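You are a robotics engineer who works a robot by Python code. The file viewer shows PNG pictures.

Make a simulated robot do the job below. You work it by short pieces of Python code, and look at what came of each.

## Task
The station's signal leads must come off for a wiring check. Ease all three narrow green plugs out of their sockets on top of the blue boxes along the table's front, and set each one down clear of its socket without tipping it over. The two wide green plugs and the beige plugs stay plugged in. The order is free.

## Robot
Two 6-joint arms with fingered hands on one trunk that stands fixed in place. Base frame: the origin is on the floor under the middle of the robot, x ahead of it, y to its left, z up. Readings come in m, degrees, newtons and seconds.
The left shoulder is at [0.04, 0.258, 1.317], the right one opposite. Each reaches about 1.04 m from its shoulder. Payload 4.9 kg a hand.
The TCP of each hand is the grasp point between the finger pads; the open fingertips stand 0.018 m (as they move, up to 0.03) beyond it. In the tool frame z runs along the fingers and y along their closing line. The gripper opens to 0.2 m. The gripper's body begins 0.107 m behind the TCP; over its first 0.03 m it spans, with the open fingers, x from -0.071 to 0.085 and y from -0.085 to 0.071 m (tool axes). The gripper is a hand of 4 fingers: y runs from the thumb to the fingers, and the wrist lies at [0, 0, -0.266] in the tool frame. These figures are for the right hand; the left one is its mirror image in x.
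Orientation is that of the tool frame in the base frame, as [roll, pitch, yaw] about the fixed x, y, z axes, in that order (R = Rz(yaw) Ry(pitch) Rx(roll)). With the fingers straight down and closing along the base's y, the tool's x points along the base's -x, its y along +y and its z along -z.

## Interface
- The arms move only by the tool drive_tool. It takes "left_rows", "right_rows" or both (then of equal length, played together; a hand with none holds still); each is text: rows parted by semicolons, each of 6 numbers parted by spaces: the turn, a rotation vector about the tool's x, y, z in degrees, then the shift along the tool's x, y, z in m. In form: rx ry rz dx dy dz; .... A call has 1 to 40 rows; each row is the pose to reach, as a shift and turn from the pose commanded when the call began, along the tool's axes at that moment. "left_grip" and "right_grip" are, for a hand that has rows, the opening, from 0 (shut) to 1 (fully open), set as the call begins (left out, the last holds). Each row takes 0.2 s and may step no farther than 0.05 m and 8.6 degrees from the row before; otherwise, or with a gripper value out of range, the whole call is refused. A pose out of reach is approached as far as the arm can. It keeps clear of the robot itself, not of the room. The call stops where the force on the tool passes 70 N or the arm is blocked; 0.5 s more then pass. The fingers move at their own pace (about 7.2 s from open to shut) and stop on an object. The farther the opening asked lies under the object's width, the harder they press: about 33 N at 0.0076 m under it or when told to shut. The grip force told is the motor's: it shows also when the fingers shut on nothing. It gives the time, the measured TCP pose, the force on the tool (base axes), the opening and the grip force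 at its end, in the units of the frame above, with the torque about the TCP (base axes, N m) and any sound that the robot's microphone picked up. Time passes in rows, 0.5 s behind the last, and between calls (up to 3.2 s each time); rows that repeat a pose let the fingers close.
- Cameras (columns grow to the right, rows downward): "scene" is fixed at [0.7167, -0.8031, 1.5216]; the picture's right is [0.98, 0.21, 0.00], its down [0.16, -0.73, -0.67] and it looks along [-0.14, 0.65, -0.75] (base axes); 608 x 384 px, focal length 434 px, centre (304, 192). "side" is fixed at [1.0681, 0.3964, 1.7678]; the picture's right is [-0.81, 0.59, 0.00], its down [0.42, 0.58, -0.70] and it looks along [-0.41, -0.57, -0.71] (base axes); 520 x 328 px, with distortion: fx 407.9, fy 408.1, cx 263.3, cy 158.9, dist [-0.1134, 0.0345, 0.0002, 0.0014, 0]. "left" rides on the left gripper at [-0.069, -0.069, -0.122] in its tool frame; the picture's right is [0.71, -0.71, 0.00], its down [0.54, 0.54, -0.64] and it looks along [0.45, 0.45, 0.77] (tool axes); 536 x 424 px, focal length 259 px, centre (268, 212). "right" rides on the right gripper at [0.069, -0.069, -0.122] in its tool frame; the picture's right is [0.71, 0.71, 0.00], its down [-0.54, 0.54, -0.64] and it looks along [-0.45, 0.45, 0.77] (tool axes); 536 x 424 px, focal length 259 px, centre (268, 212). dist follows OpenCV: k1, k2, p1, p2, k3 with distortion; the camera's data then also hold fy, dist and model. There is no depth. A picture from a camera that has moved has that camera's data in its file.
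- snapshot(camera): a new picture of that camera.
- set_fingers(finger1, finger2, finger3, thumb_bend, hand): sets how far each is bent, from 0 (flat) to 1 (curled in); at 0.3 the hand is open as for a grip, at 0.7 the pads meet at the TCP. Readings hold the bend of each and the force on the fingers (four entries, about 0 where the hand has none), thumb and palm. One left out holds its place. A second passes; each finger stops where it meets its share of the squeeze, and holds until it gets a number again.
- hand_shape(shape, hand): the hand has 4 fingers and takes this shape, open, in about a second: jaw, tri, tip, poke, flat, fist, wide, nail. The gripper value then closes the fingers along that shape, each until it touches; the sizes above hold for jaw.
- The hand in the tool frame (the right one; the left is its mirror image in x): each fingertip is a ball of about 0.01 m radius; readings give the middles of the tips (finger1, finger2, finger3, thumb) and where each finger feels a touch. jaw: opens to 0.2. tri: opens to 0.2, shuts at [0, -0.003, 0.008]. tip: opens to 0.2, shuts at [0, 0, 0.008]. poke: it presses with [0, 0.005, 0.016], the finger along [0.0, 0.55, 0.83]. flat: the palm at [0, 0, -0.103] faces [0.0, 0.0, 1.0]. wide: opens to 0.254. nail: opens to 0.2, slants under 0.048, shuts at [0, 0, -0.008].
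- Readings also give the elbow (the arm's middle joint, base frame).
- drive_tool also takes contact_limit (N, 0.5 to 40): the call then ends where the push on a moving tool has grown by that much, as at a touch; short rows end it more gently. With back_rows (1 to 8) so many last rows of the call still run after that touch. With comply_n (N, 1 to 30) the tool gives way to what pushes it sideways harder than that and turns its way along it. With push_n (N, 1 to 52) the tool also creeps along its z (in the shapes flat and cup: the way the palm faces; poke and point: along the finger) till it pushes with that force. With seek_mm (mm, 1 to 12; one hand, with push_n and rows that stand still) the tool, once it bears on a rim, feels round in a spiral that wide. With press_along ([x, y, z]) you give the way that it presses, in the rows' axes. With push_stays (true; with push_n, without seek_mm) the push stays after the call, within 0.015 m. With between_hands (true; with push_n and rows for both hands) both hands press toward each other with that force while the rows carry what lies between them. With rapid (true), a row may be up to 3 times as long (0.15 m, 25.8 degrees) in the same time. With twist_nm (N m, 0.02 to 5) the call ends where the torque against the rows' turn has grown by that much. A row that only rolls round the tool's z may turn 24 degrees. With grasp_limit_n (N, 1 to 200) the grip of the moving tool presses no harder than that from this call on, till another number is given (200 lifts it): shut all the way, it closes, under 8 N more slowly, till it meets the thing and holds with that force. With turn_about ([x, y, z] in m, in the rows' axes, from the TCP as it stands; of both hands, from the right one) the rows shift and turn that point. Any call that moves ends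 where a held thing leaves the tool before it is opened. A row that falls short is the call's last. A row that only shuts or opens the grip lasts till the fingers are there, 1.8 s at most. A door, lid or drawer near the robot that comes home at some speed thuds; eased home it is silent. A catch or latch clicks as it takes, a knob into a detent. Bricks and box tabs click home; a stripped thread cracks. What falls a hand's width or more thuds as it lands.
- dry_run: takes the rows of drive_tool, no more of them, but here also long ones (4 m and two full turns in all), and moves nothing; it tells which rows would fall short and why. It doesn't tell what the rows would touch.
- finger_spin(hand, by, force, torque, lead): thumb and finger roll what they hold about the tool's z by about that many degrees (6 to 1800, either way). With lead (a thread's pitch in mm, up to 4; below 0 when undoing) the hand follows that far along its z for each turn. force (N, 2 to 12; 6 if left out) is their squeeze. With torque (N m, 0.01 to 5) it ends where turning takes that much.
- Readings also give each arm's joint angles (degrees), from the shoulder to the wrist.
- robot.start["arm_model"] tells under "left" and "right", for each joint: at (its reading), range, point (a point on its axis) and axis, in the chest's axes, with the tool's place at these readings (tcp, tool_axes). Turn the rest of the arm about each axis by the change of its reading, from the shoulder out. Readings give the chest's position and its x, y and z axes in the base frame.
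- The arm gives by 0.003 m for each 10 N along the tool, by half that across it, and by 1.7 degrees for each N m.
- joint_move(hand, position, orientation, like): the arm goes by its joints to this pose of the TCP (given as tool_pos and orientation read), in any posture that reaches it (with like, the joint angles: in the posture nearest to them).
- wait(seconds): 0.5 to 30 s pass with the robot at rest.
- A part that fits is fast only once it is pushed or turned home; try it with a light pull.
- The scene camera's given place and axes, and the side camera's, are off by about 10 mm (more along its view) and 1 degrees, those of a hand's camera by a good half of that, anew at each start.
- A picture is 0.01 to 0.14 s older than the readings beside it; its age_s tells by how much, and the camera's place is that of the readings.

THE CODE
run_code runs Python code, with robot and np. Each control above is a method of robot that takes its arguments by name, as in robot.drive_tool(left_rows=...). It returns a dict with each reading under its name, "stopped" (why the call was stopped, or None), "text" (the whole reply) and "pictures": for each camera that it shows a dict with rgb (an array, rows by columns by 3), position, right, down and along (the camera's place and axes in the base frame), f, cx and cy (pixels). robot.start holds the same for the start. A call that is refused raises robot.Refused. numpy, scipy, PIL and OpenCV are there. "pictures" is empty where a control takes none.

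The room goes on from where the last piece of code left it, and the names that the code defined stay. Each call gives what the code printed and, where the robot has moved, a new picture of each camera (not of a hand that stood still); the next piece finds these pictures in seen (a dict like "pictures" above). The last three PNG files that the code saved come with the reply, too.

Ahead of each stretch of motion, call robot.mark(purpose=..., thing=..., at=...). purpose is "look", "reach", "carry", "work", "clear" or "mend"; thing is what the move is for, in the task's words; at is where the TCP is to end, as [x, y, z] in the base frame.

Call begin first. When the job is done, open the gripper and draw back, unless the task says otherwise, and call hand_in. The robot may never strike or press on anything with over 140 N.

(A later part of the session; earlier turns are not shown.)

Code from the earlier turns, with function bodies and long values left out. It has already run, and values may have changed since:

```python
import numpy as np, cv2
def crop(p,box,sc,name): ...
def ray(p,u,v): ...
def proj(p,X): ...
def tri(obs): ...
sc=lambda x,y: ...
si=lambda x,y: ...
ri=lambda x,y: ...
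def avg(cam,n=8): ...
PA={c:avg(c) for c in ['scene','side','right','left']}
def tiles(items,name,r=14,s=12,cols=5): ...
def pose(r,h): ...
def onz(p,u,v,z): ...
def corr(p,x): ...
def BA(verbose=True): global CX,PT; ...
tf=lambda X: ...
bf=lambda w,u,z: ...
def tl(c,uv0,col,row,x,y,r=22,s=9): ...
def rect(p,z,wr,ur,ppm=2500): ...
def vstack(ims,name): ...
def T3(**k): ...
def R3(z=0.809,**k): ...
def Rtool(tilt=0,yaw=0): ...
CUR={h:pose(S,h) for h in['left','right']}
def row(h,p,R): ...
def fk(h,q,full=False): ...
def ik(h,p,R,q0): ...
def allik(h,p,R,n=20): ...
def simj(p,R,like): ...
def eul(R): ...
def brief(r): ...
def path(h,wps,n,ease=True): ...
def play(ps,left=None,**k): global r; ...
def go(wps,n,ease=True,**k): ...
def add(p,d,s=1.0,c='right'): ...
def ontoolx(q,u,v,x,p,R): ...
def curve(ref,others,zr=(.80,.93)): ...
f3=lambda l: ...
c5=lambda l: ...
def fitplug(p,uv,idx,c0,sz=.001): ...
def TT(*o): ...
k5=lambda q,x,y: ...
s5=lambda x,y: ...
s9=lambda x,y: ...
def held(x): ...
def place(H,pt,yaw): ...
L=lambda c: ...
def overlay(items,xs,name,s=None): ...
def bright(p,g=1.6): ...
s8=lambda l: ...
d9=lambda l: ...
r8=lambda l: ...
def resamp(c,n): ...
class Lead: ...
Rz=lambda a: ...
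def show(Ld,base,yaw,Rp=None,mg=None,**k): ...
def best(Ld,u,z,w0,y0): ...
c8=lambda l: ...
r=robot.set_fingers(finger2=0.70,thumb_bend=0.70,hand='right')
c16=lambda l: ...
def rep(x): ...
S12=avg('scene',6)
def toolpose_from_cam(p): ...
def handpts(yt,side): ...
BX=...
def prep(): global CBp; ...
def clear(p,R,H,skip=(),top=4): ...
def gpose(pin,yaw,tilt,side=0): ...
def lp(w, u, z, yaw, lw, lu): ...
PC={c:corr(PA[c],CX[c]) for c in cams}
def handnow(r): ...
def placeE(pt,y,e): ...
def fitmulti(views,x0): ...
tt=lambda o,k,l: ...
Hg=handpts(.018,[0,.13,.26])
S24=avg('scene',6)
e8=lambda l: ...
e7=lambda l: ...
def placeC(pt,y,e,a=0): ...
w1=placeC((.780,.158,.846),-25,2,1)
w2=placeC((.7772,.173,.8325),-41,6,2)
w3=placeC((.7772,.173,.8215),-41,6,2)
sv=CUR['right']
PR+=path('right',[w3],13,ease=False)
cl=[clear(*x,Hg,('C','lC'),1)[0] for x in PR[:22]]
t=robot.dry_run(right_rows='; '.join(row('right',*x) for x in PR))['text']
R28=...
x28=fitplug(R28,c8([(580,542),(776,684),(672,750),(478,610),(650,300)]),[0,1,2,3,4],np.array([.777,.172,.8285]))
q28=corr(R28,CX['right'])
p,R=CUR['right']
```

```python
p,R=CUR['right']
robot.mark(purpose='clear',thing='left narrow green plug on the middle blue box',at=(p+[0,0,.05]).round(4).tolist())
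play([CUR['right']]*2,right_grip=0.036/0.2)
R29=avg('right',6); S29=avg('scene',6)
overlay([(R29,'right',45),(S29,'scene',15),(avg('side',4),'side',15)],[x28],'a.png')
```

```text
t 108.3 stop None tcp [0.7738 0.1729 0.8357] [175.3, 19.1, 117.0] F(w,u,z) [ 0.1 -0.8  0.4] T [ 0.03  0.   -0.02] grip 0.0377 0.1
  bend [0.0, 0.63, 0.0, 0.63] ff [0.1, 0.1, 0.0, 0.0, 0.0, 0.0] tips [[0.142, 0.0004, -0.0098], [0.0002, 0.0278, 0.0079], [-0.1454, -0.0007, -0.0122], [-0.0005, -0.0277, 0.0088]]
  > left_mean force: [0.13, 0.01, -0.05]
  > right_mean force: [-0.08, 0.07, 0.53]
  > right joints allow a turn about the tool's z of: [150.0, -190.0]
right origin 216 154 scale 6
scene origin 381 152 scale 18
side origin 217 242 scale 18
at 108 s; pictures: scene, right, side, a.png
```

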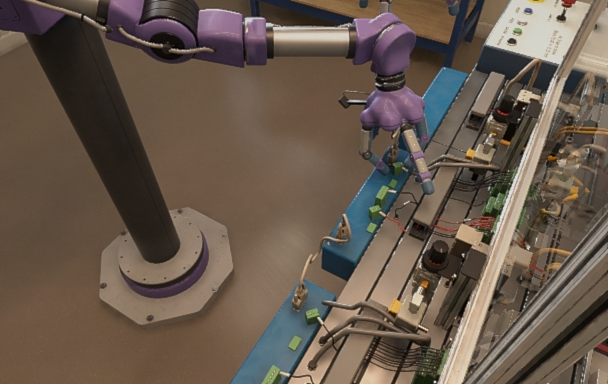

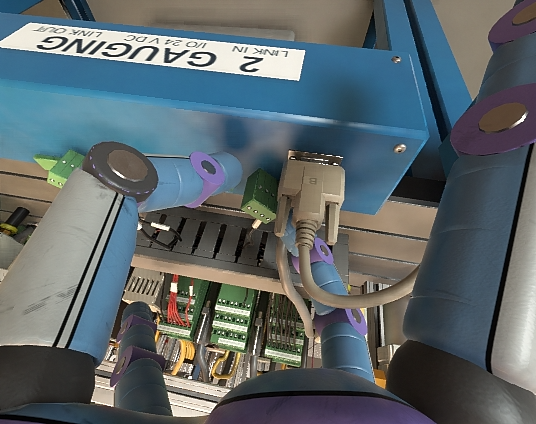

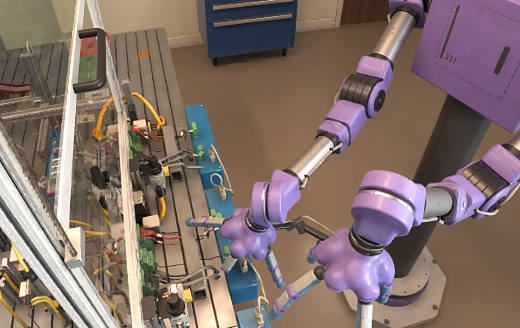

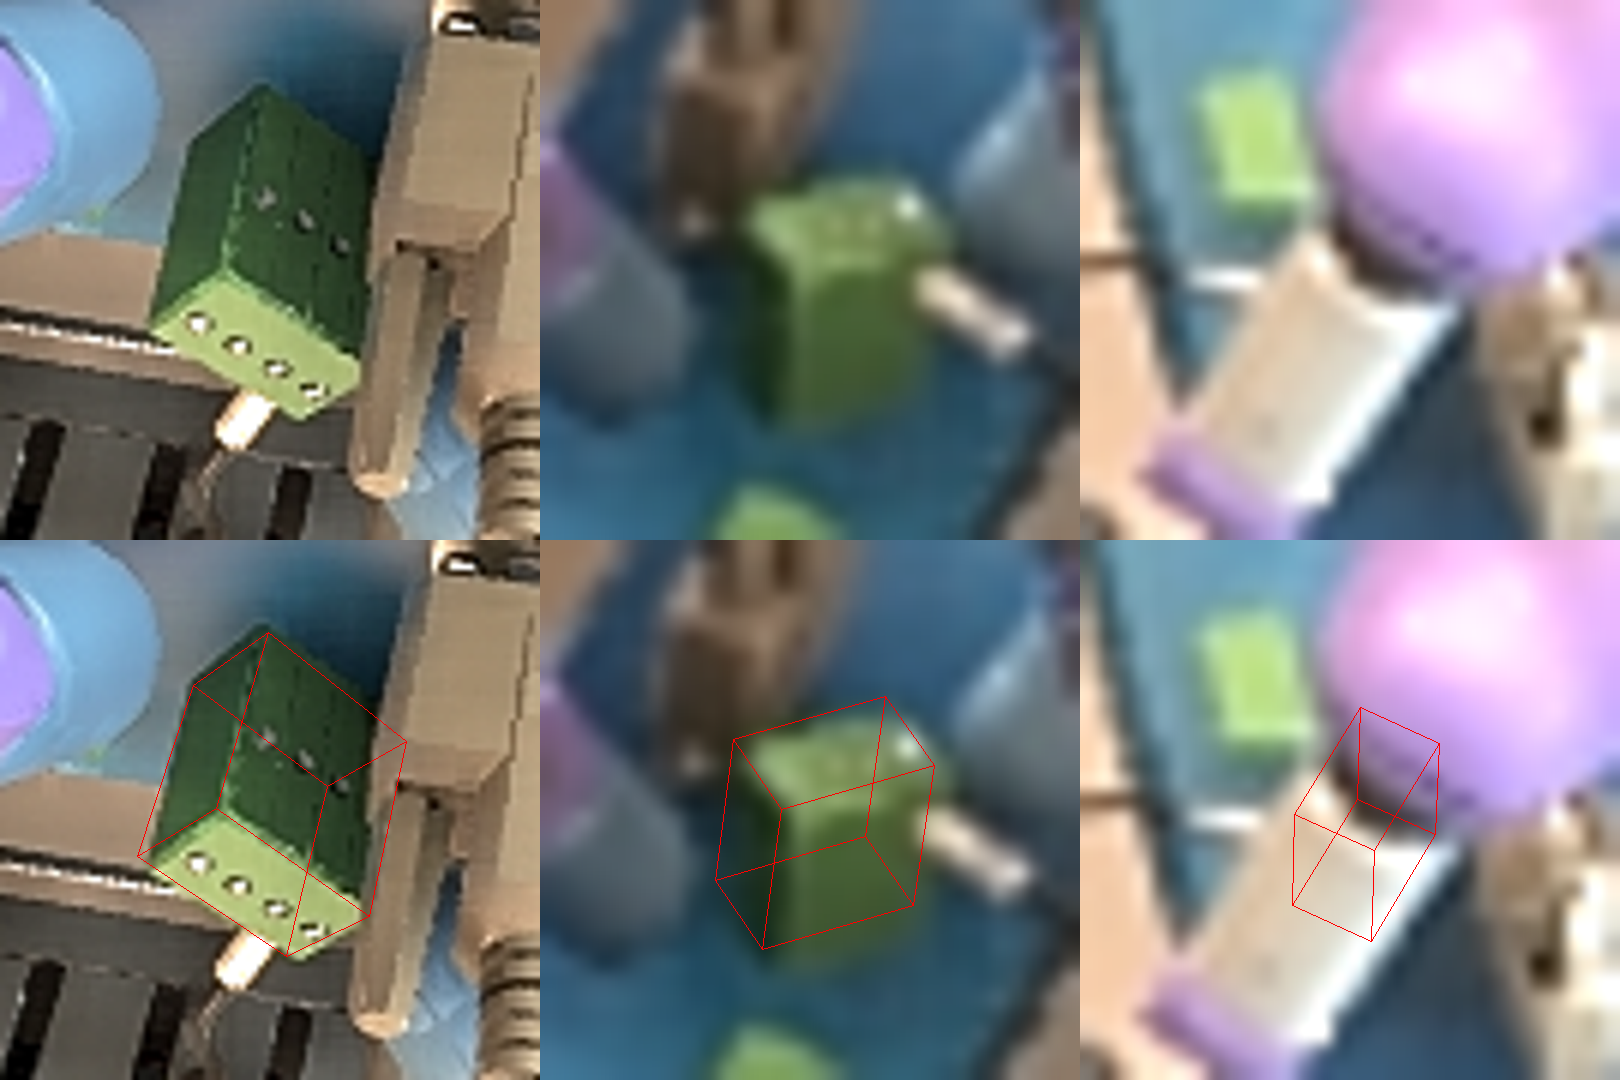

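```python
BX['C']=(.766,.79,.159,.184,.8,.838)
p,R=CUR['right']=pose(r,'right'); pe=bf(.69,.10,.99)
robot.mark(purpose='clear',thing='narrow green plugs',at=pe.round(4).tolist())
P1=path('right',[(p+bf(.001,0,.065),R)],9); sv=CUR['right']; CUR['right']=P1[-1]
Re=lp(0,0,0,-40,20,0)[1]
P2=path('right',[(bf(.775,.165,.955),R),(pe,Re)],26); CUR['right']=sv
cl=[clear(*x,handpts(.028,[0]),('lC',),1)[0] for x in P1]+[clear(*x,handpts(min(.05,.028+.003*(i+1)),[0]),('lC',),1)[0] for i,x in enumerate(P2)]; print(cl)
q=np.array(r['right_joint angles']); ms=[]
for x in P1+P2: q,e,m=ik('right',*x,q); ms.append(round(m))
print(ms)
t=robot.dry_run(right_rows='; '.join(row('right',*x) for x in P1+P2))['text']; print(t)
if 'fall short' not in t and min(cl)[0]>-3:
    play(P1); R30=avg('right',4)
    play(P2,right_grip=1.0)
    R31=avg('right',6); S31=avg('scene',8); D31=avg('side',8)
    crop(bright(S31,1.2),(250,130,450,384),6,'a.png'); crop(bright(D31,1.1),(160,100,280,290),7,'b.png'); crop(R31,(0,0,536,424),3,'c.png')
```

```text
[(-0.4, 'C', 'f2d'), (-0.3, 'C', 'f2d'), (2.6, 'C', 'thd'), (9.0, 'C', 'thd'), (18.3, 'C', 'thd'), (25.1, 'bg3', 'thd'), (28.2, 'cab3', 'f2d'), (29.6, 'cab3', 'f2d'), (30.3, 'cab3', 'f2d'), (32.0, 'cab3', 'f2d'), (34.3, 'cab3', 'f2d'), (37.2, 'cab3', 'f2d'), (40.5, 'cab3', 'f2d'), (44.4, 'cab3', 'f2d'), (49.2, 'cab3', 'f2d'), (54.9, 'cab3', 'f2d'), (60.1, 'cab3', 'f2d'), (64.7, 'cab3', 'f2d'), (68.7, 'cab3', 'f2d'), (72.1, 'cab3', 'f2d'), (75.0, 'cab3', 'f2d'), (77.4, 'cab3', 'f2d'), (79.8, 'cab3', 'f2d'), (82.2, 'cab3', 'f2d'), (84.9, 'cab3', 'f2d'), (88.0, 'cab3', 'f2d'), (91.6, 'cab3', 'f2d'), (95.6, 'cab3', 'f2d'), (99.8, 'cab3', 'f2d'), (104.1, 'cab3', 'f2d'), (108.1, 'cab3', 'f2d'), (111.6, 'cab3', 'f2d'), (114.3, 'cab3', 'f2d'), (116.1, 'cab3', 'f2d'),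 (116.8, 'cab3', 'f2d')]
[5, 5, 4, 4, 4, 4, 4, 4, 4, 4, 4, 4, 4, 4, 3, 3, 3, 3, 3, 3, 3, 3, 3, 3, 3, 2, 2, 2, 1, 1, 1, 1, 0, 0, 0]
right hand would fall short: row 9, 10, 11, 12, 13, 14, 15, 16, 17, 18, 19, 20, 21, 22, 23, 24, 25, 26, 27, 28, 29, 30, 31, 32, 33, 34, 35 (row 9: the arm would meet the robot's body; short by 0.004 m and 0.0 degrees; no clear posture reaches the last pose from here; it does with the tool turned by [4.0, 14.0, 0.0] degrees about the base axes)
right fingertips at the last pose, as now bent (base frame): [[0.614, -0.015, 0.962], [0.709, -0.123, 0.989], [0.746, -0.258, 1.04], [0.662, -0.152, 0.976]]
at 108 s; pictures: scene, side
```

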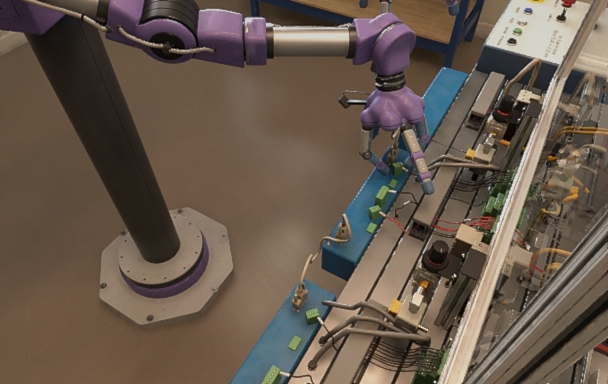

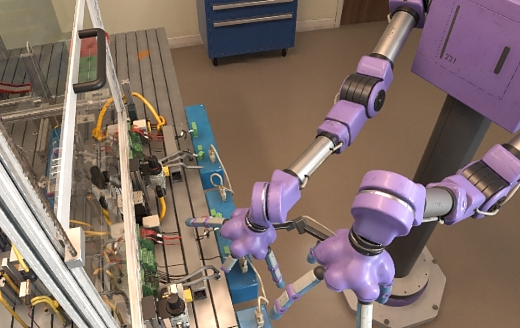

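```python
pe=bf(.71,.05,.99); Rm_=lp(0,0,0,-40,14,-3)[1]; Re=lp(0,0,0,-40,16,5)[1]
robot.mark(purpose='clear',thing='narrow green plugs',at=pe.round(4).tolist())
P1=path('right',[(p+bf(.001,0,.03),R),(p+bf(.004,-.004,.07),Rm_)],10); sv=CUR['right']; CUR['right']=P1[-1]
P2=path('right',[(bf(.775,.145,.955),lp(0,0,0,-40,14,1)[1]),(pe,Re)],28); CUR['right']=sv
cl=[clear(*x,handpts(.028,[0]),('lC','C'),1)[0] for x in P1]+[clear(*x,handpts(min(.05,.028+.003*(i+1)),[0]),('lC',),1)[0] for i,x in enumerate(P2)]; print(min(cl))
q=np.array(r['right_joint angles']); ms=[]
for x in P1+P2: q,e,m=ik('right',*x,q); ms.append(round(m))
print(ms)
t=robot.dry_run(right_rows='; '.join(row('right',*x) for x in P1+P2))['text']; print(t)
if 'fall short' not in t and min(cl)[0]>3:
    play(P1); R30=avg('right',4)
    play(P2,right_grip=1.0)
    R31=avg('right',6); S31=avg('scene',8); D31=avg('side',8)
    crop(bright(S31,1.2),(250,130,450,384),6,'a.png'); crop(bright(D31,1.1),(160,100,280,290),7,'b.png'); crop(R31,(0,0,536,424),3,'c.png')
```

```text
(9.0, 'box2', 'thd')
[5, 5, 4, 4, 4, 5, 5, 6, 6, 6, 6, 7, 7, 7, 7, 7, 7, 7, 8, 8, 8, 9, 9, 9, 9, 10, 10, 10, 10, 11, 11, 11, 12, 12, 12, 12, 12, 12]
every row is in reach
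right fingertips at the last pose, as now bent (base frame): [[0.614, -0.067, 0.977], [0.71, -0.176, 0.99], [0.751, -0.315, 1.025], [0.664, -0.204, 0.976]]
t 110.6 stop None tcp [0.7787 0.1666 0.9061] [172.8, 12.8, 119.1] F(w,u,z) [ 0.5 -0.  -0.4] T [0.01 0.01 0.02] grip 0.0377 0.1
  bend [0.0, 0.63, 0.0, 0.63] ff [0.0, 0.1, 0.0, 0.2, 0.0, 0.0] tips [[0.1459, 0.0003, -0.0138], [0.0002, 0.0278, 0.0079], [-0.146, 0.0004, -0.014], [-0.0005, -0.0277, 0.0088]]
  > right joints allow a turn about the tool's z of: [150.0, -180.0]
t 116.5 stop None tcp [0.7098 0.0493 0.9903] [165.8, 9.1, 119.1] F(w,u,z) [0.3 0.7 0.5] T [-0.02 -0.02  0.05] grip 0.1985 0.1
  bend [0.0, 0.3, 0.0, 0.29] ff [0.0, 0.1, 0.0, 0.0, 0.0, 0.1] tips [[0.1459, 0.0003, -0.0138], [0.0002, 0.1096, 0.0085], [-0.146, 0.0004, -0.014], [0.0003, -0.1099, 0.0077]]
  > right joints allow a turn about the tool's z of: [140.0, -190.0]
at 117 s; pictures: scene, right, side, a.png, b.png, c.png
```

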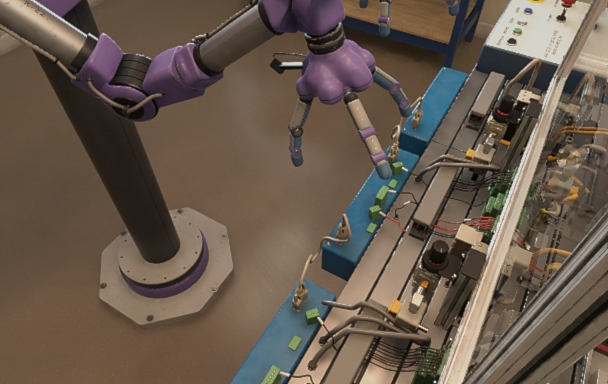

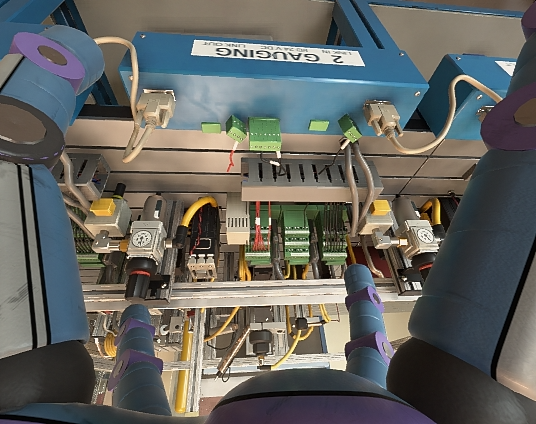

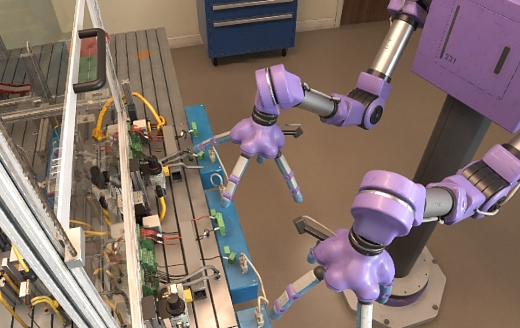

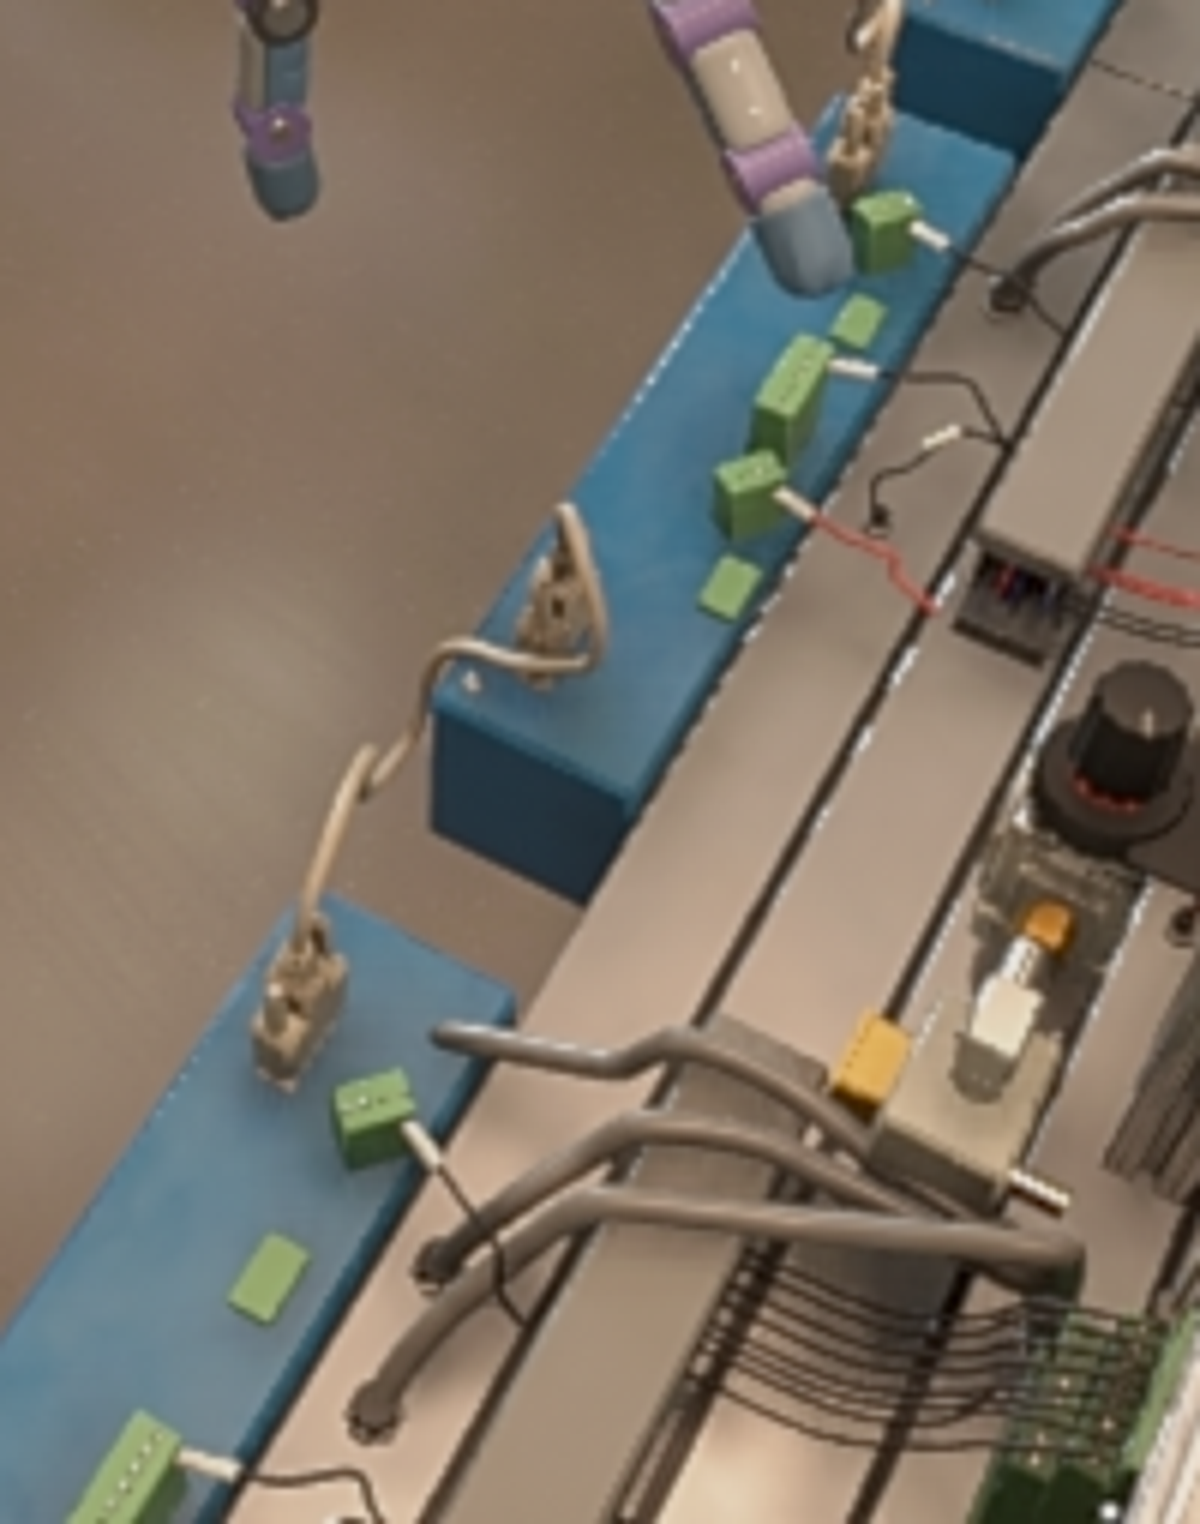

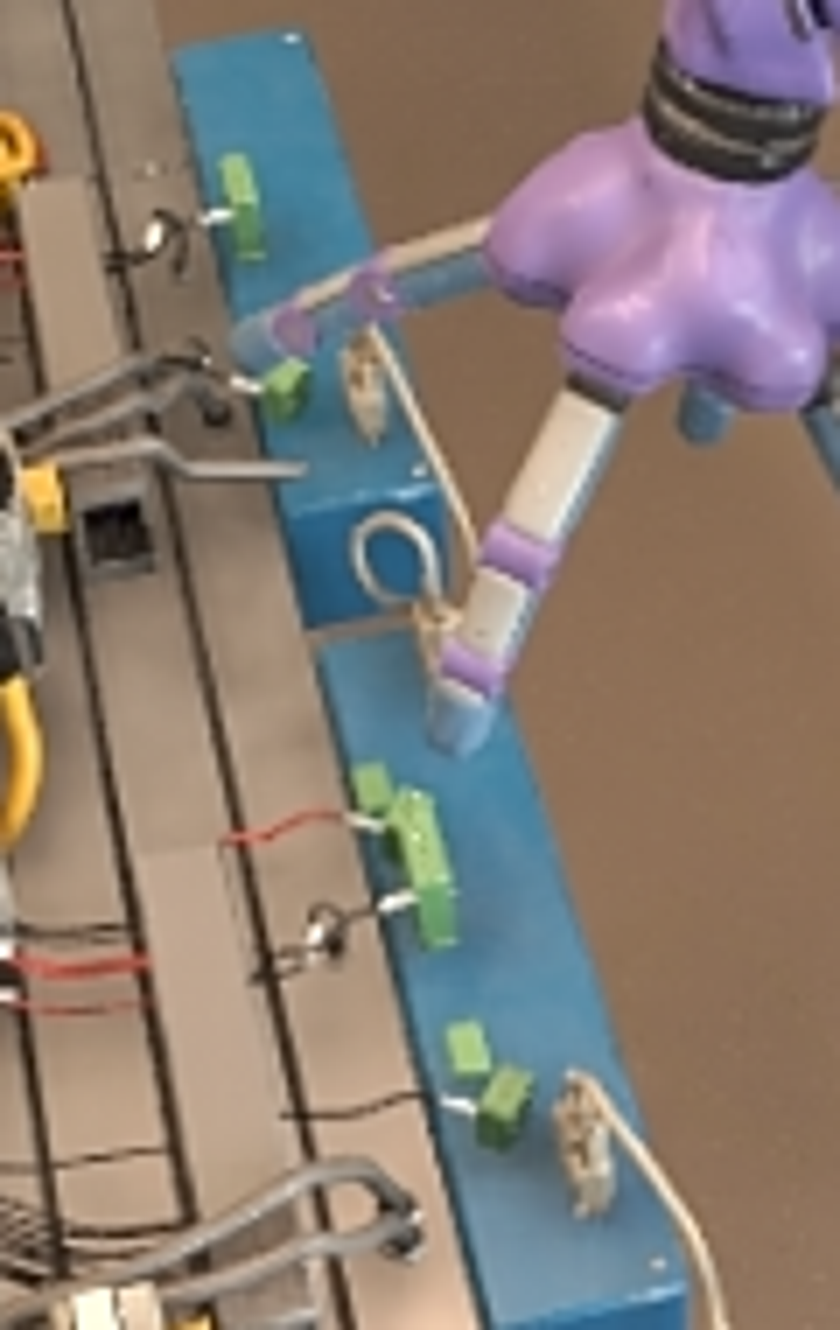

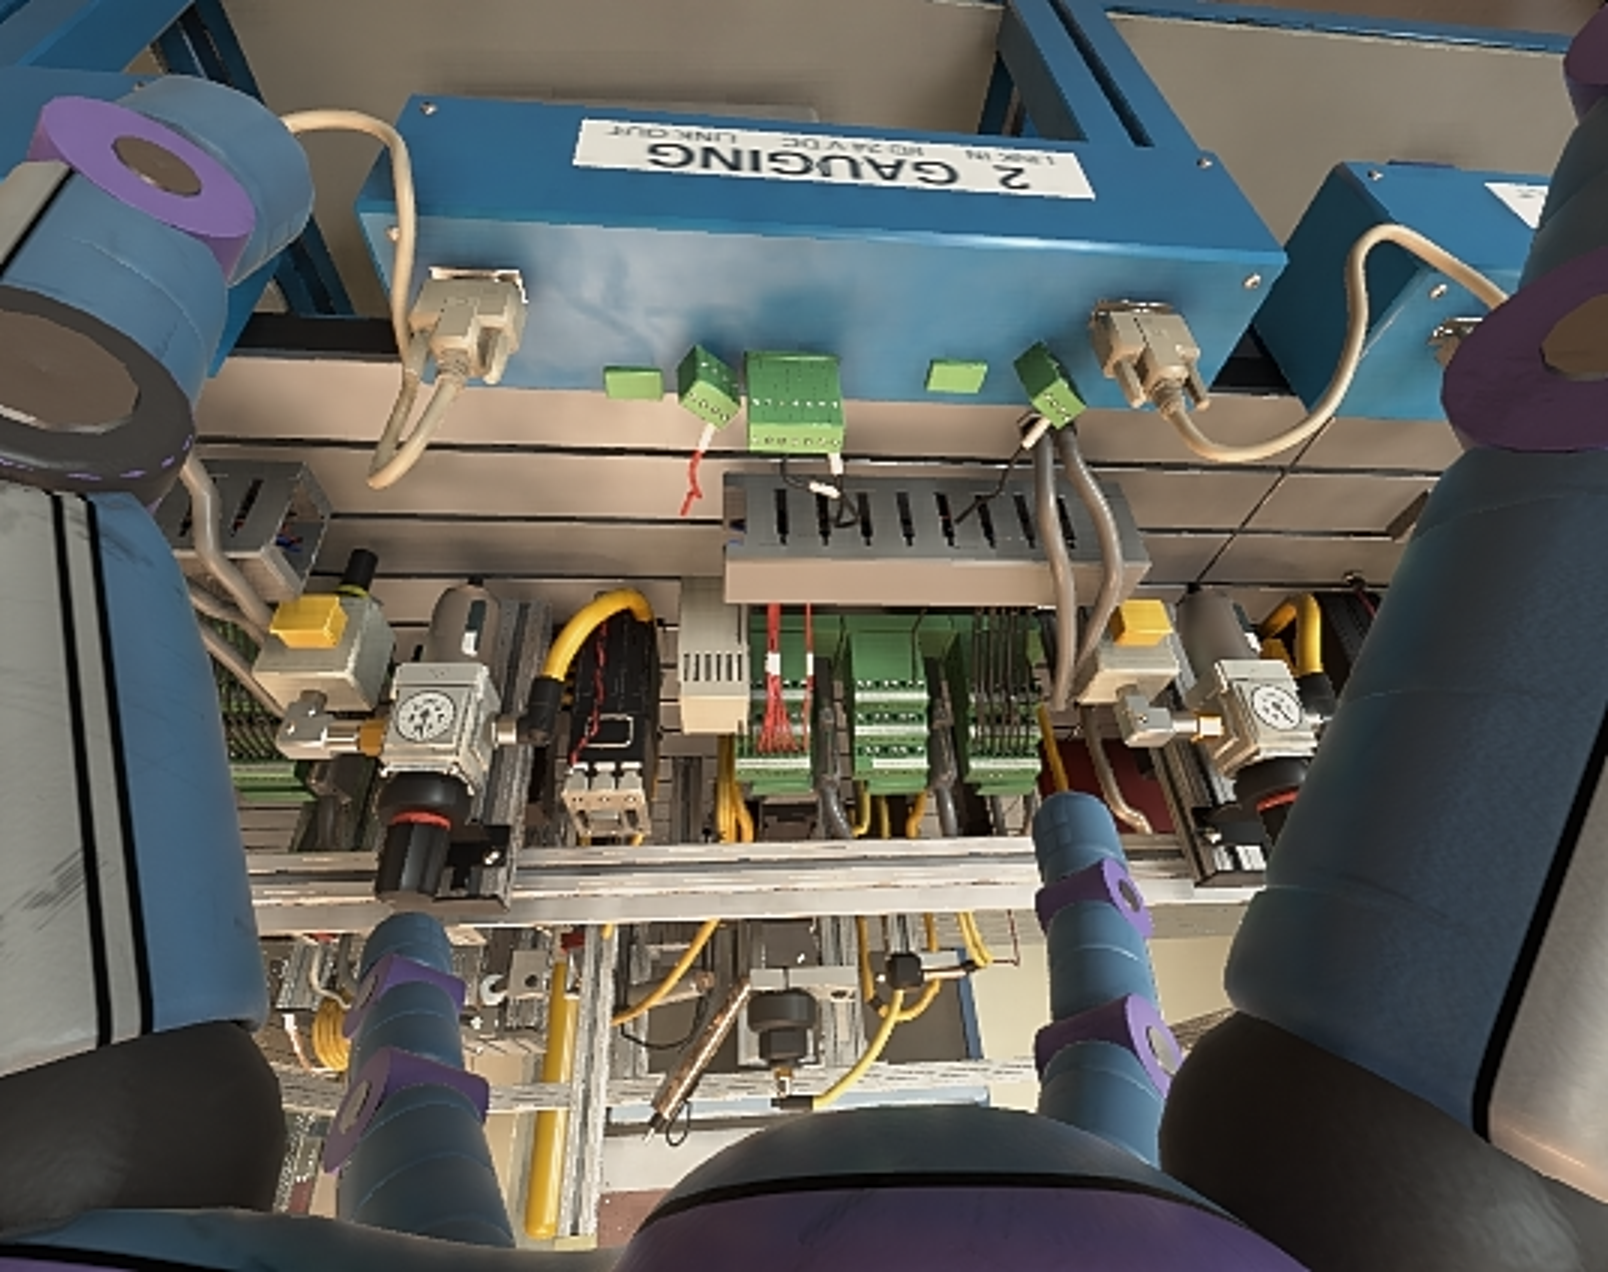

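```python
def shift(a,b,X,rr=7):
    u,v=proj(PC['scene'],bf(*X)).astype(int); v=min(v,384-rr)
    g=lambda p:cv2.cvtColor(p['rgb'][v-rr:v+rr,u-rr:u+rr],cv2.COLOR_RGB2GRAY).astype(np.float32)
    c,M=cv2.findTransformECC(g(a),g(b),np.eye(2,3,dtype=np.float32),cv2.MOTION_TRANSLATION,(3,100,1e-5),None,1); return round(c,3),M[:,2].round(2)
for n,a,X in [('A',S12,(.79,-.229,.828)),('B',S24,(.786,.031,.828)),('C',S29,(.779,.171,.83)),('W1',PA['scene'],(.788,-.35,.845)),('W2',PA['scene'],(.786,.07,.85)),('bg1',PA['scene'],(.756,-.21,.835)),('bg2',PA['scene'],(.756,-.05,.835)),('bg3',PA['scene'],(.756,.2,.85))]: print(n,shift(a,S31,X))
crop(bright(R31,1.2),(190,95,380,175),8,'a.png')
```

```text
A (0.969, array([ 0.02, -0.07], dtype=float32))
B (0.993, array([ 0.06, -0.08], dtype=float32))
C (0.902, array([-0.02, -0.21], dtype=float32))
W1 (0.99, array([ 0.07, -0.13], dtype=float32))
W2 (0.942, array([-0.08,  0.14], dtype=float32))
bg1 (0.988, array([-0.01, -0.06], dtype=float32))
bg2 (0.953, array([0.05, 0.18], dtype=float32))
bg3 (0.994, array([ 0.04, -0.05], dtype=float32))
at 117 s; pictures: a.png
```

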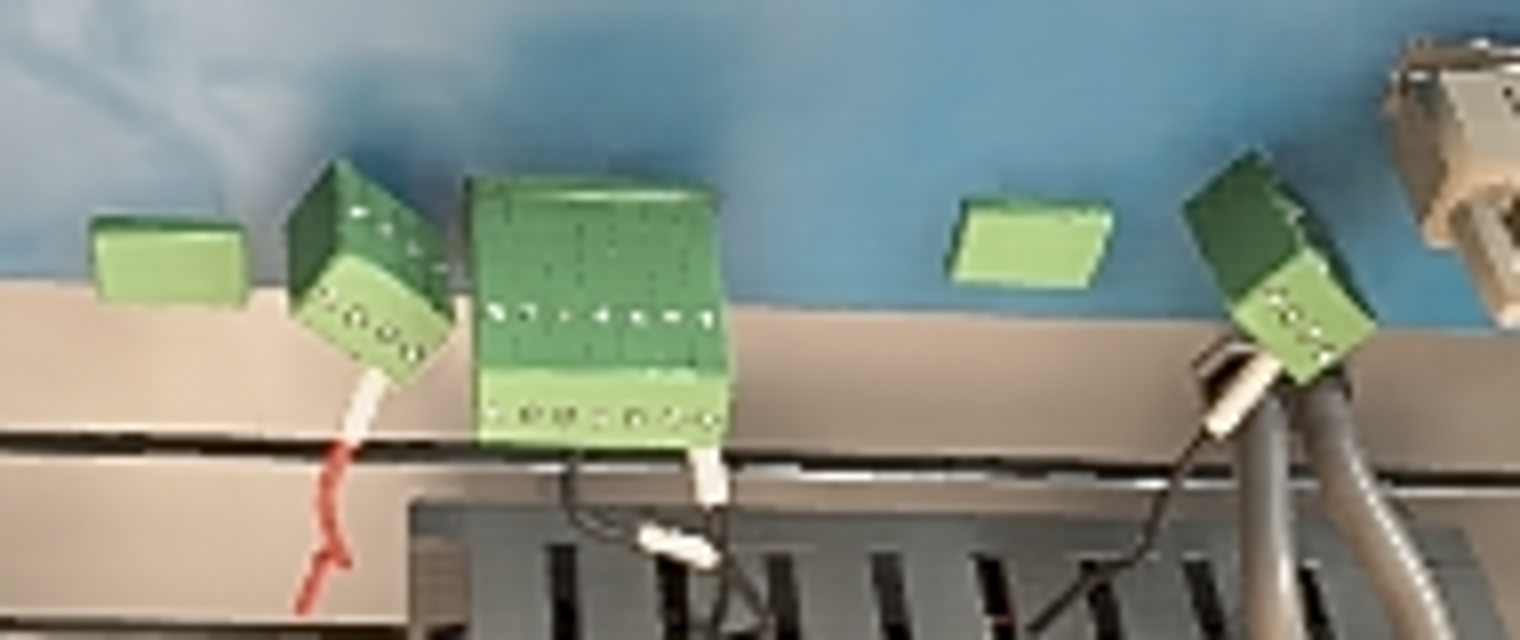

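Request:
hand_in()

```text
Handed in.
```

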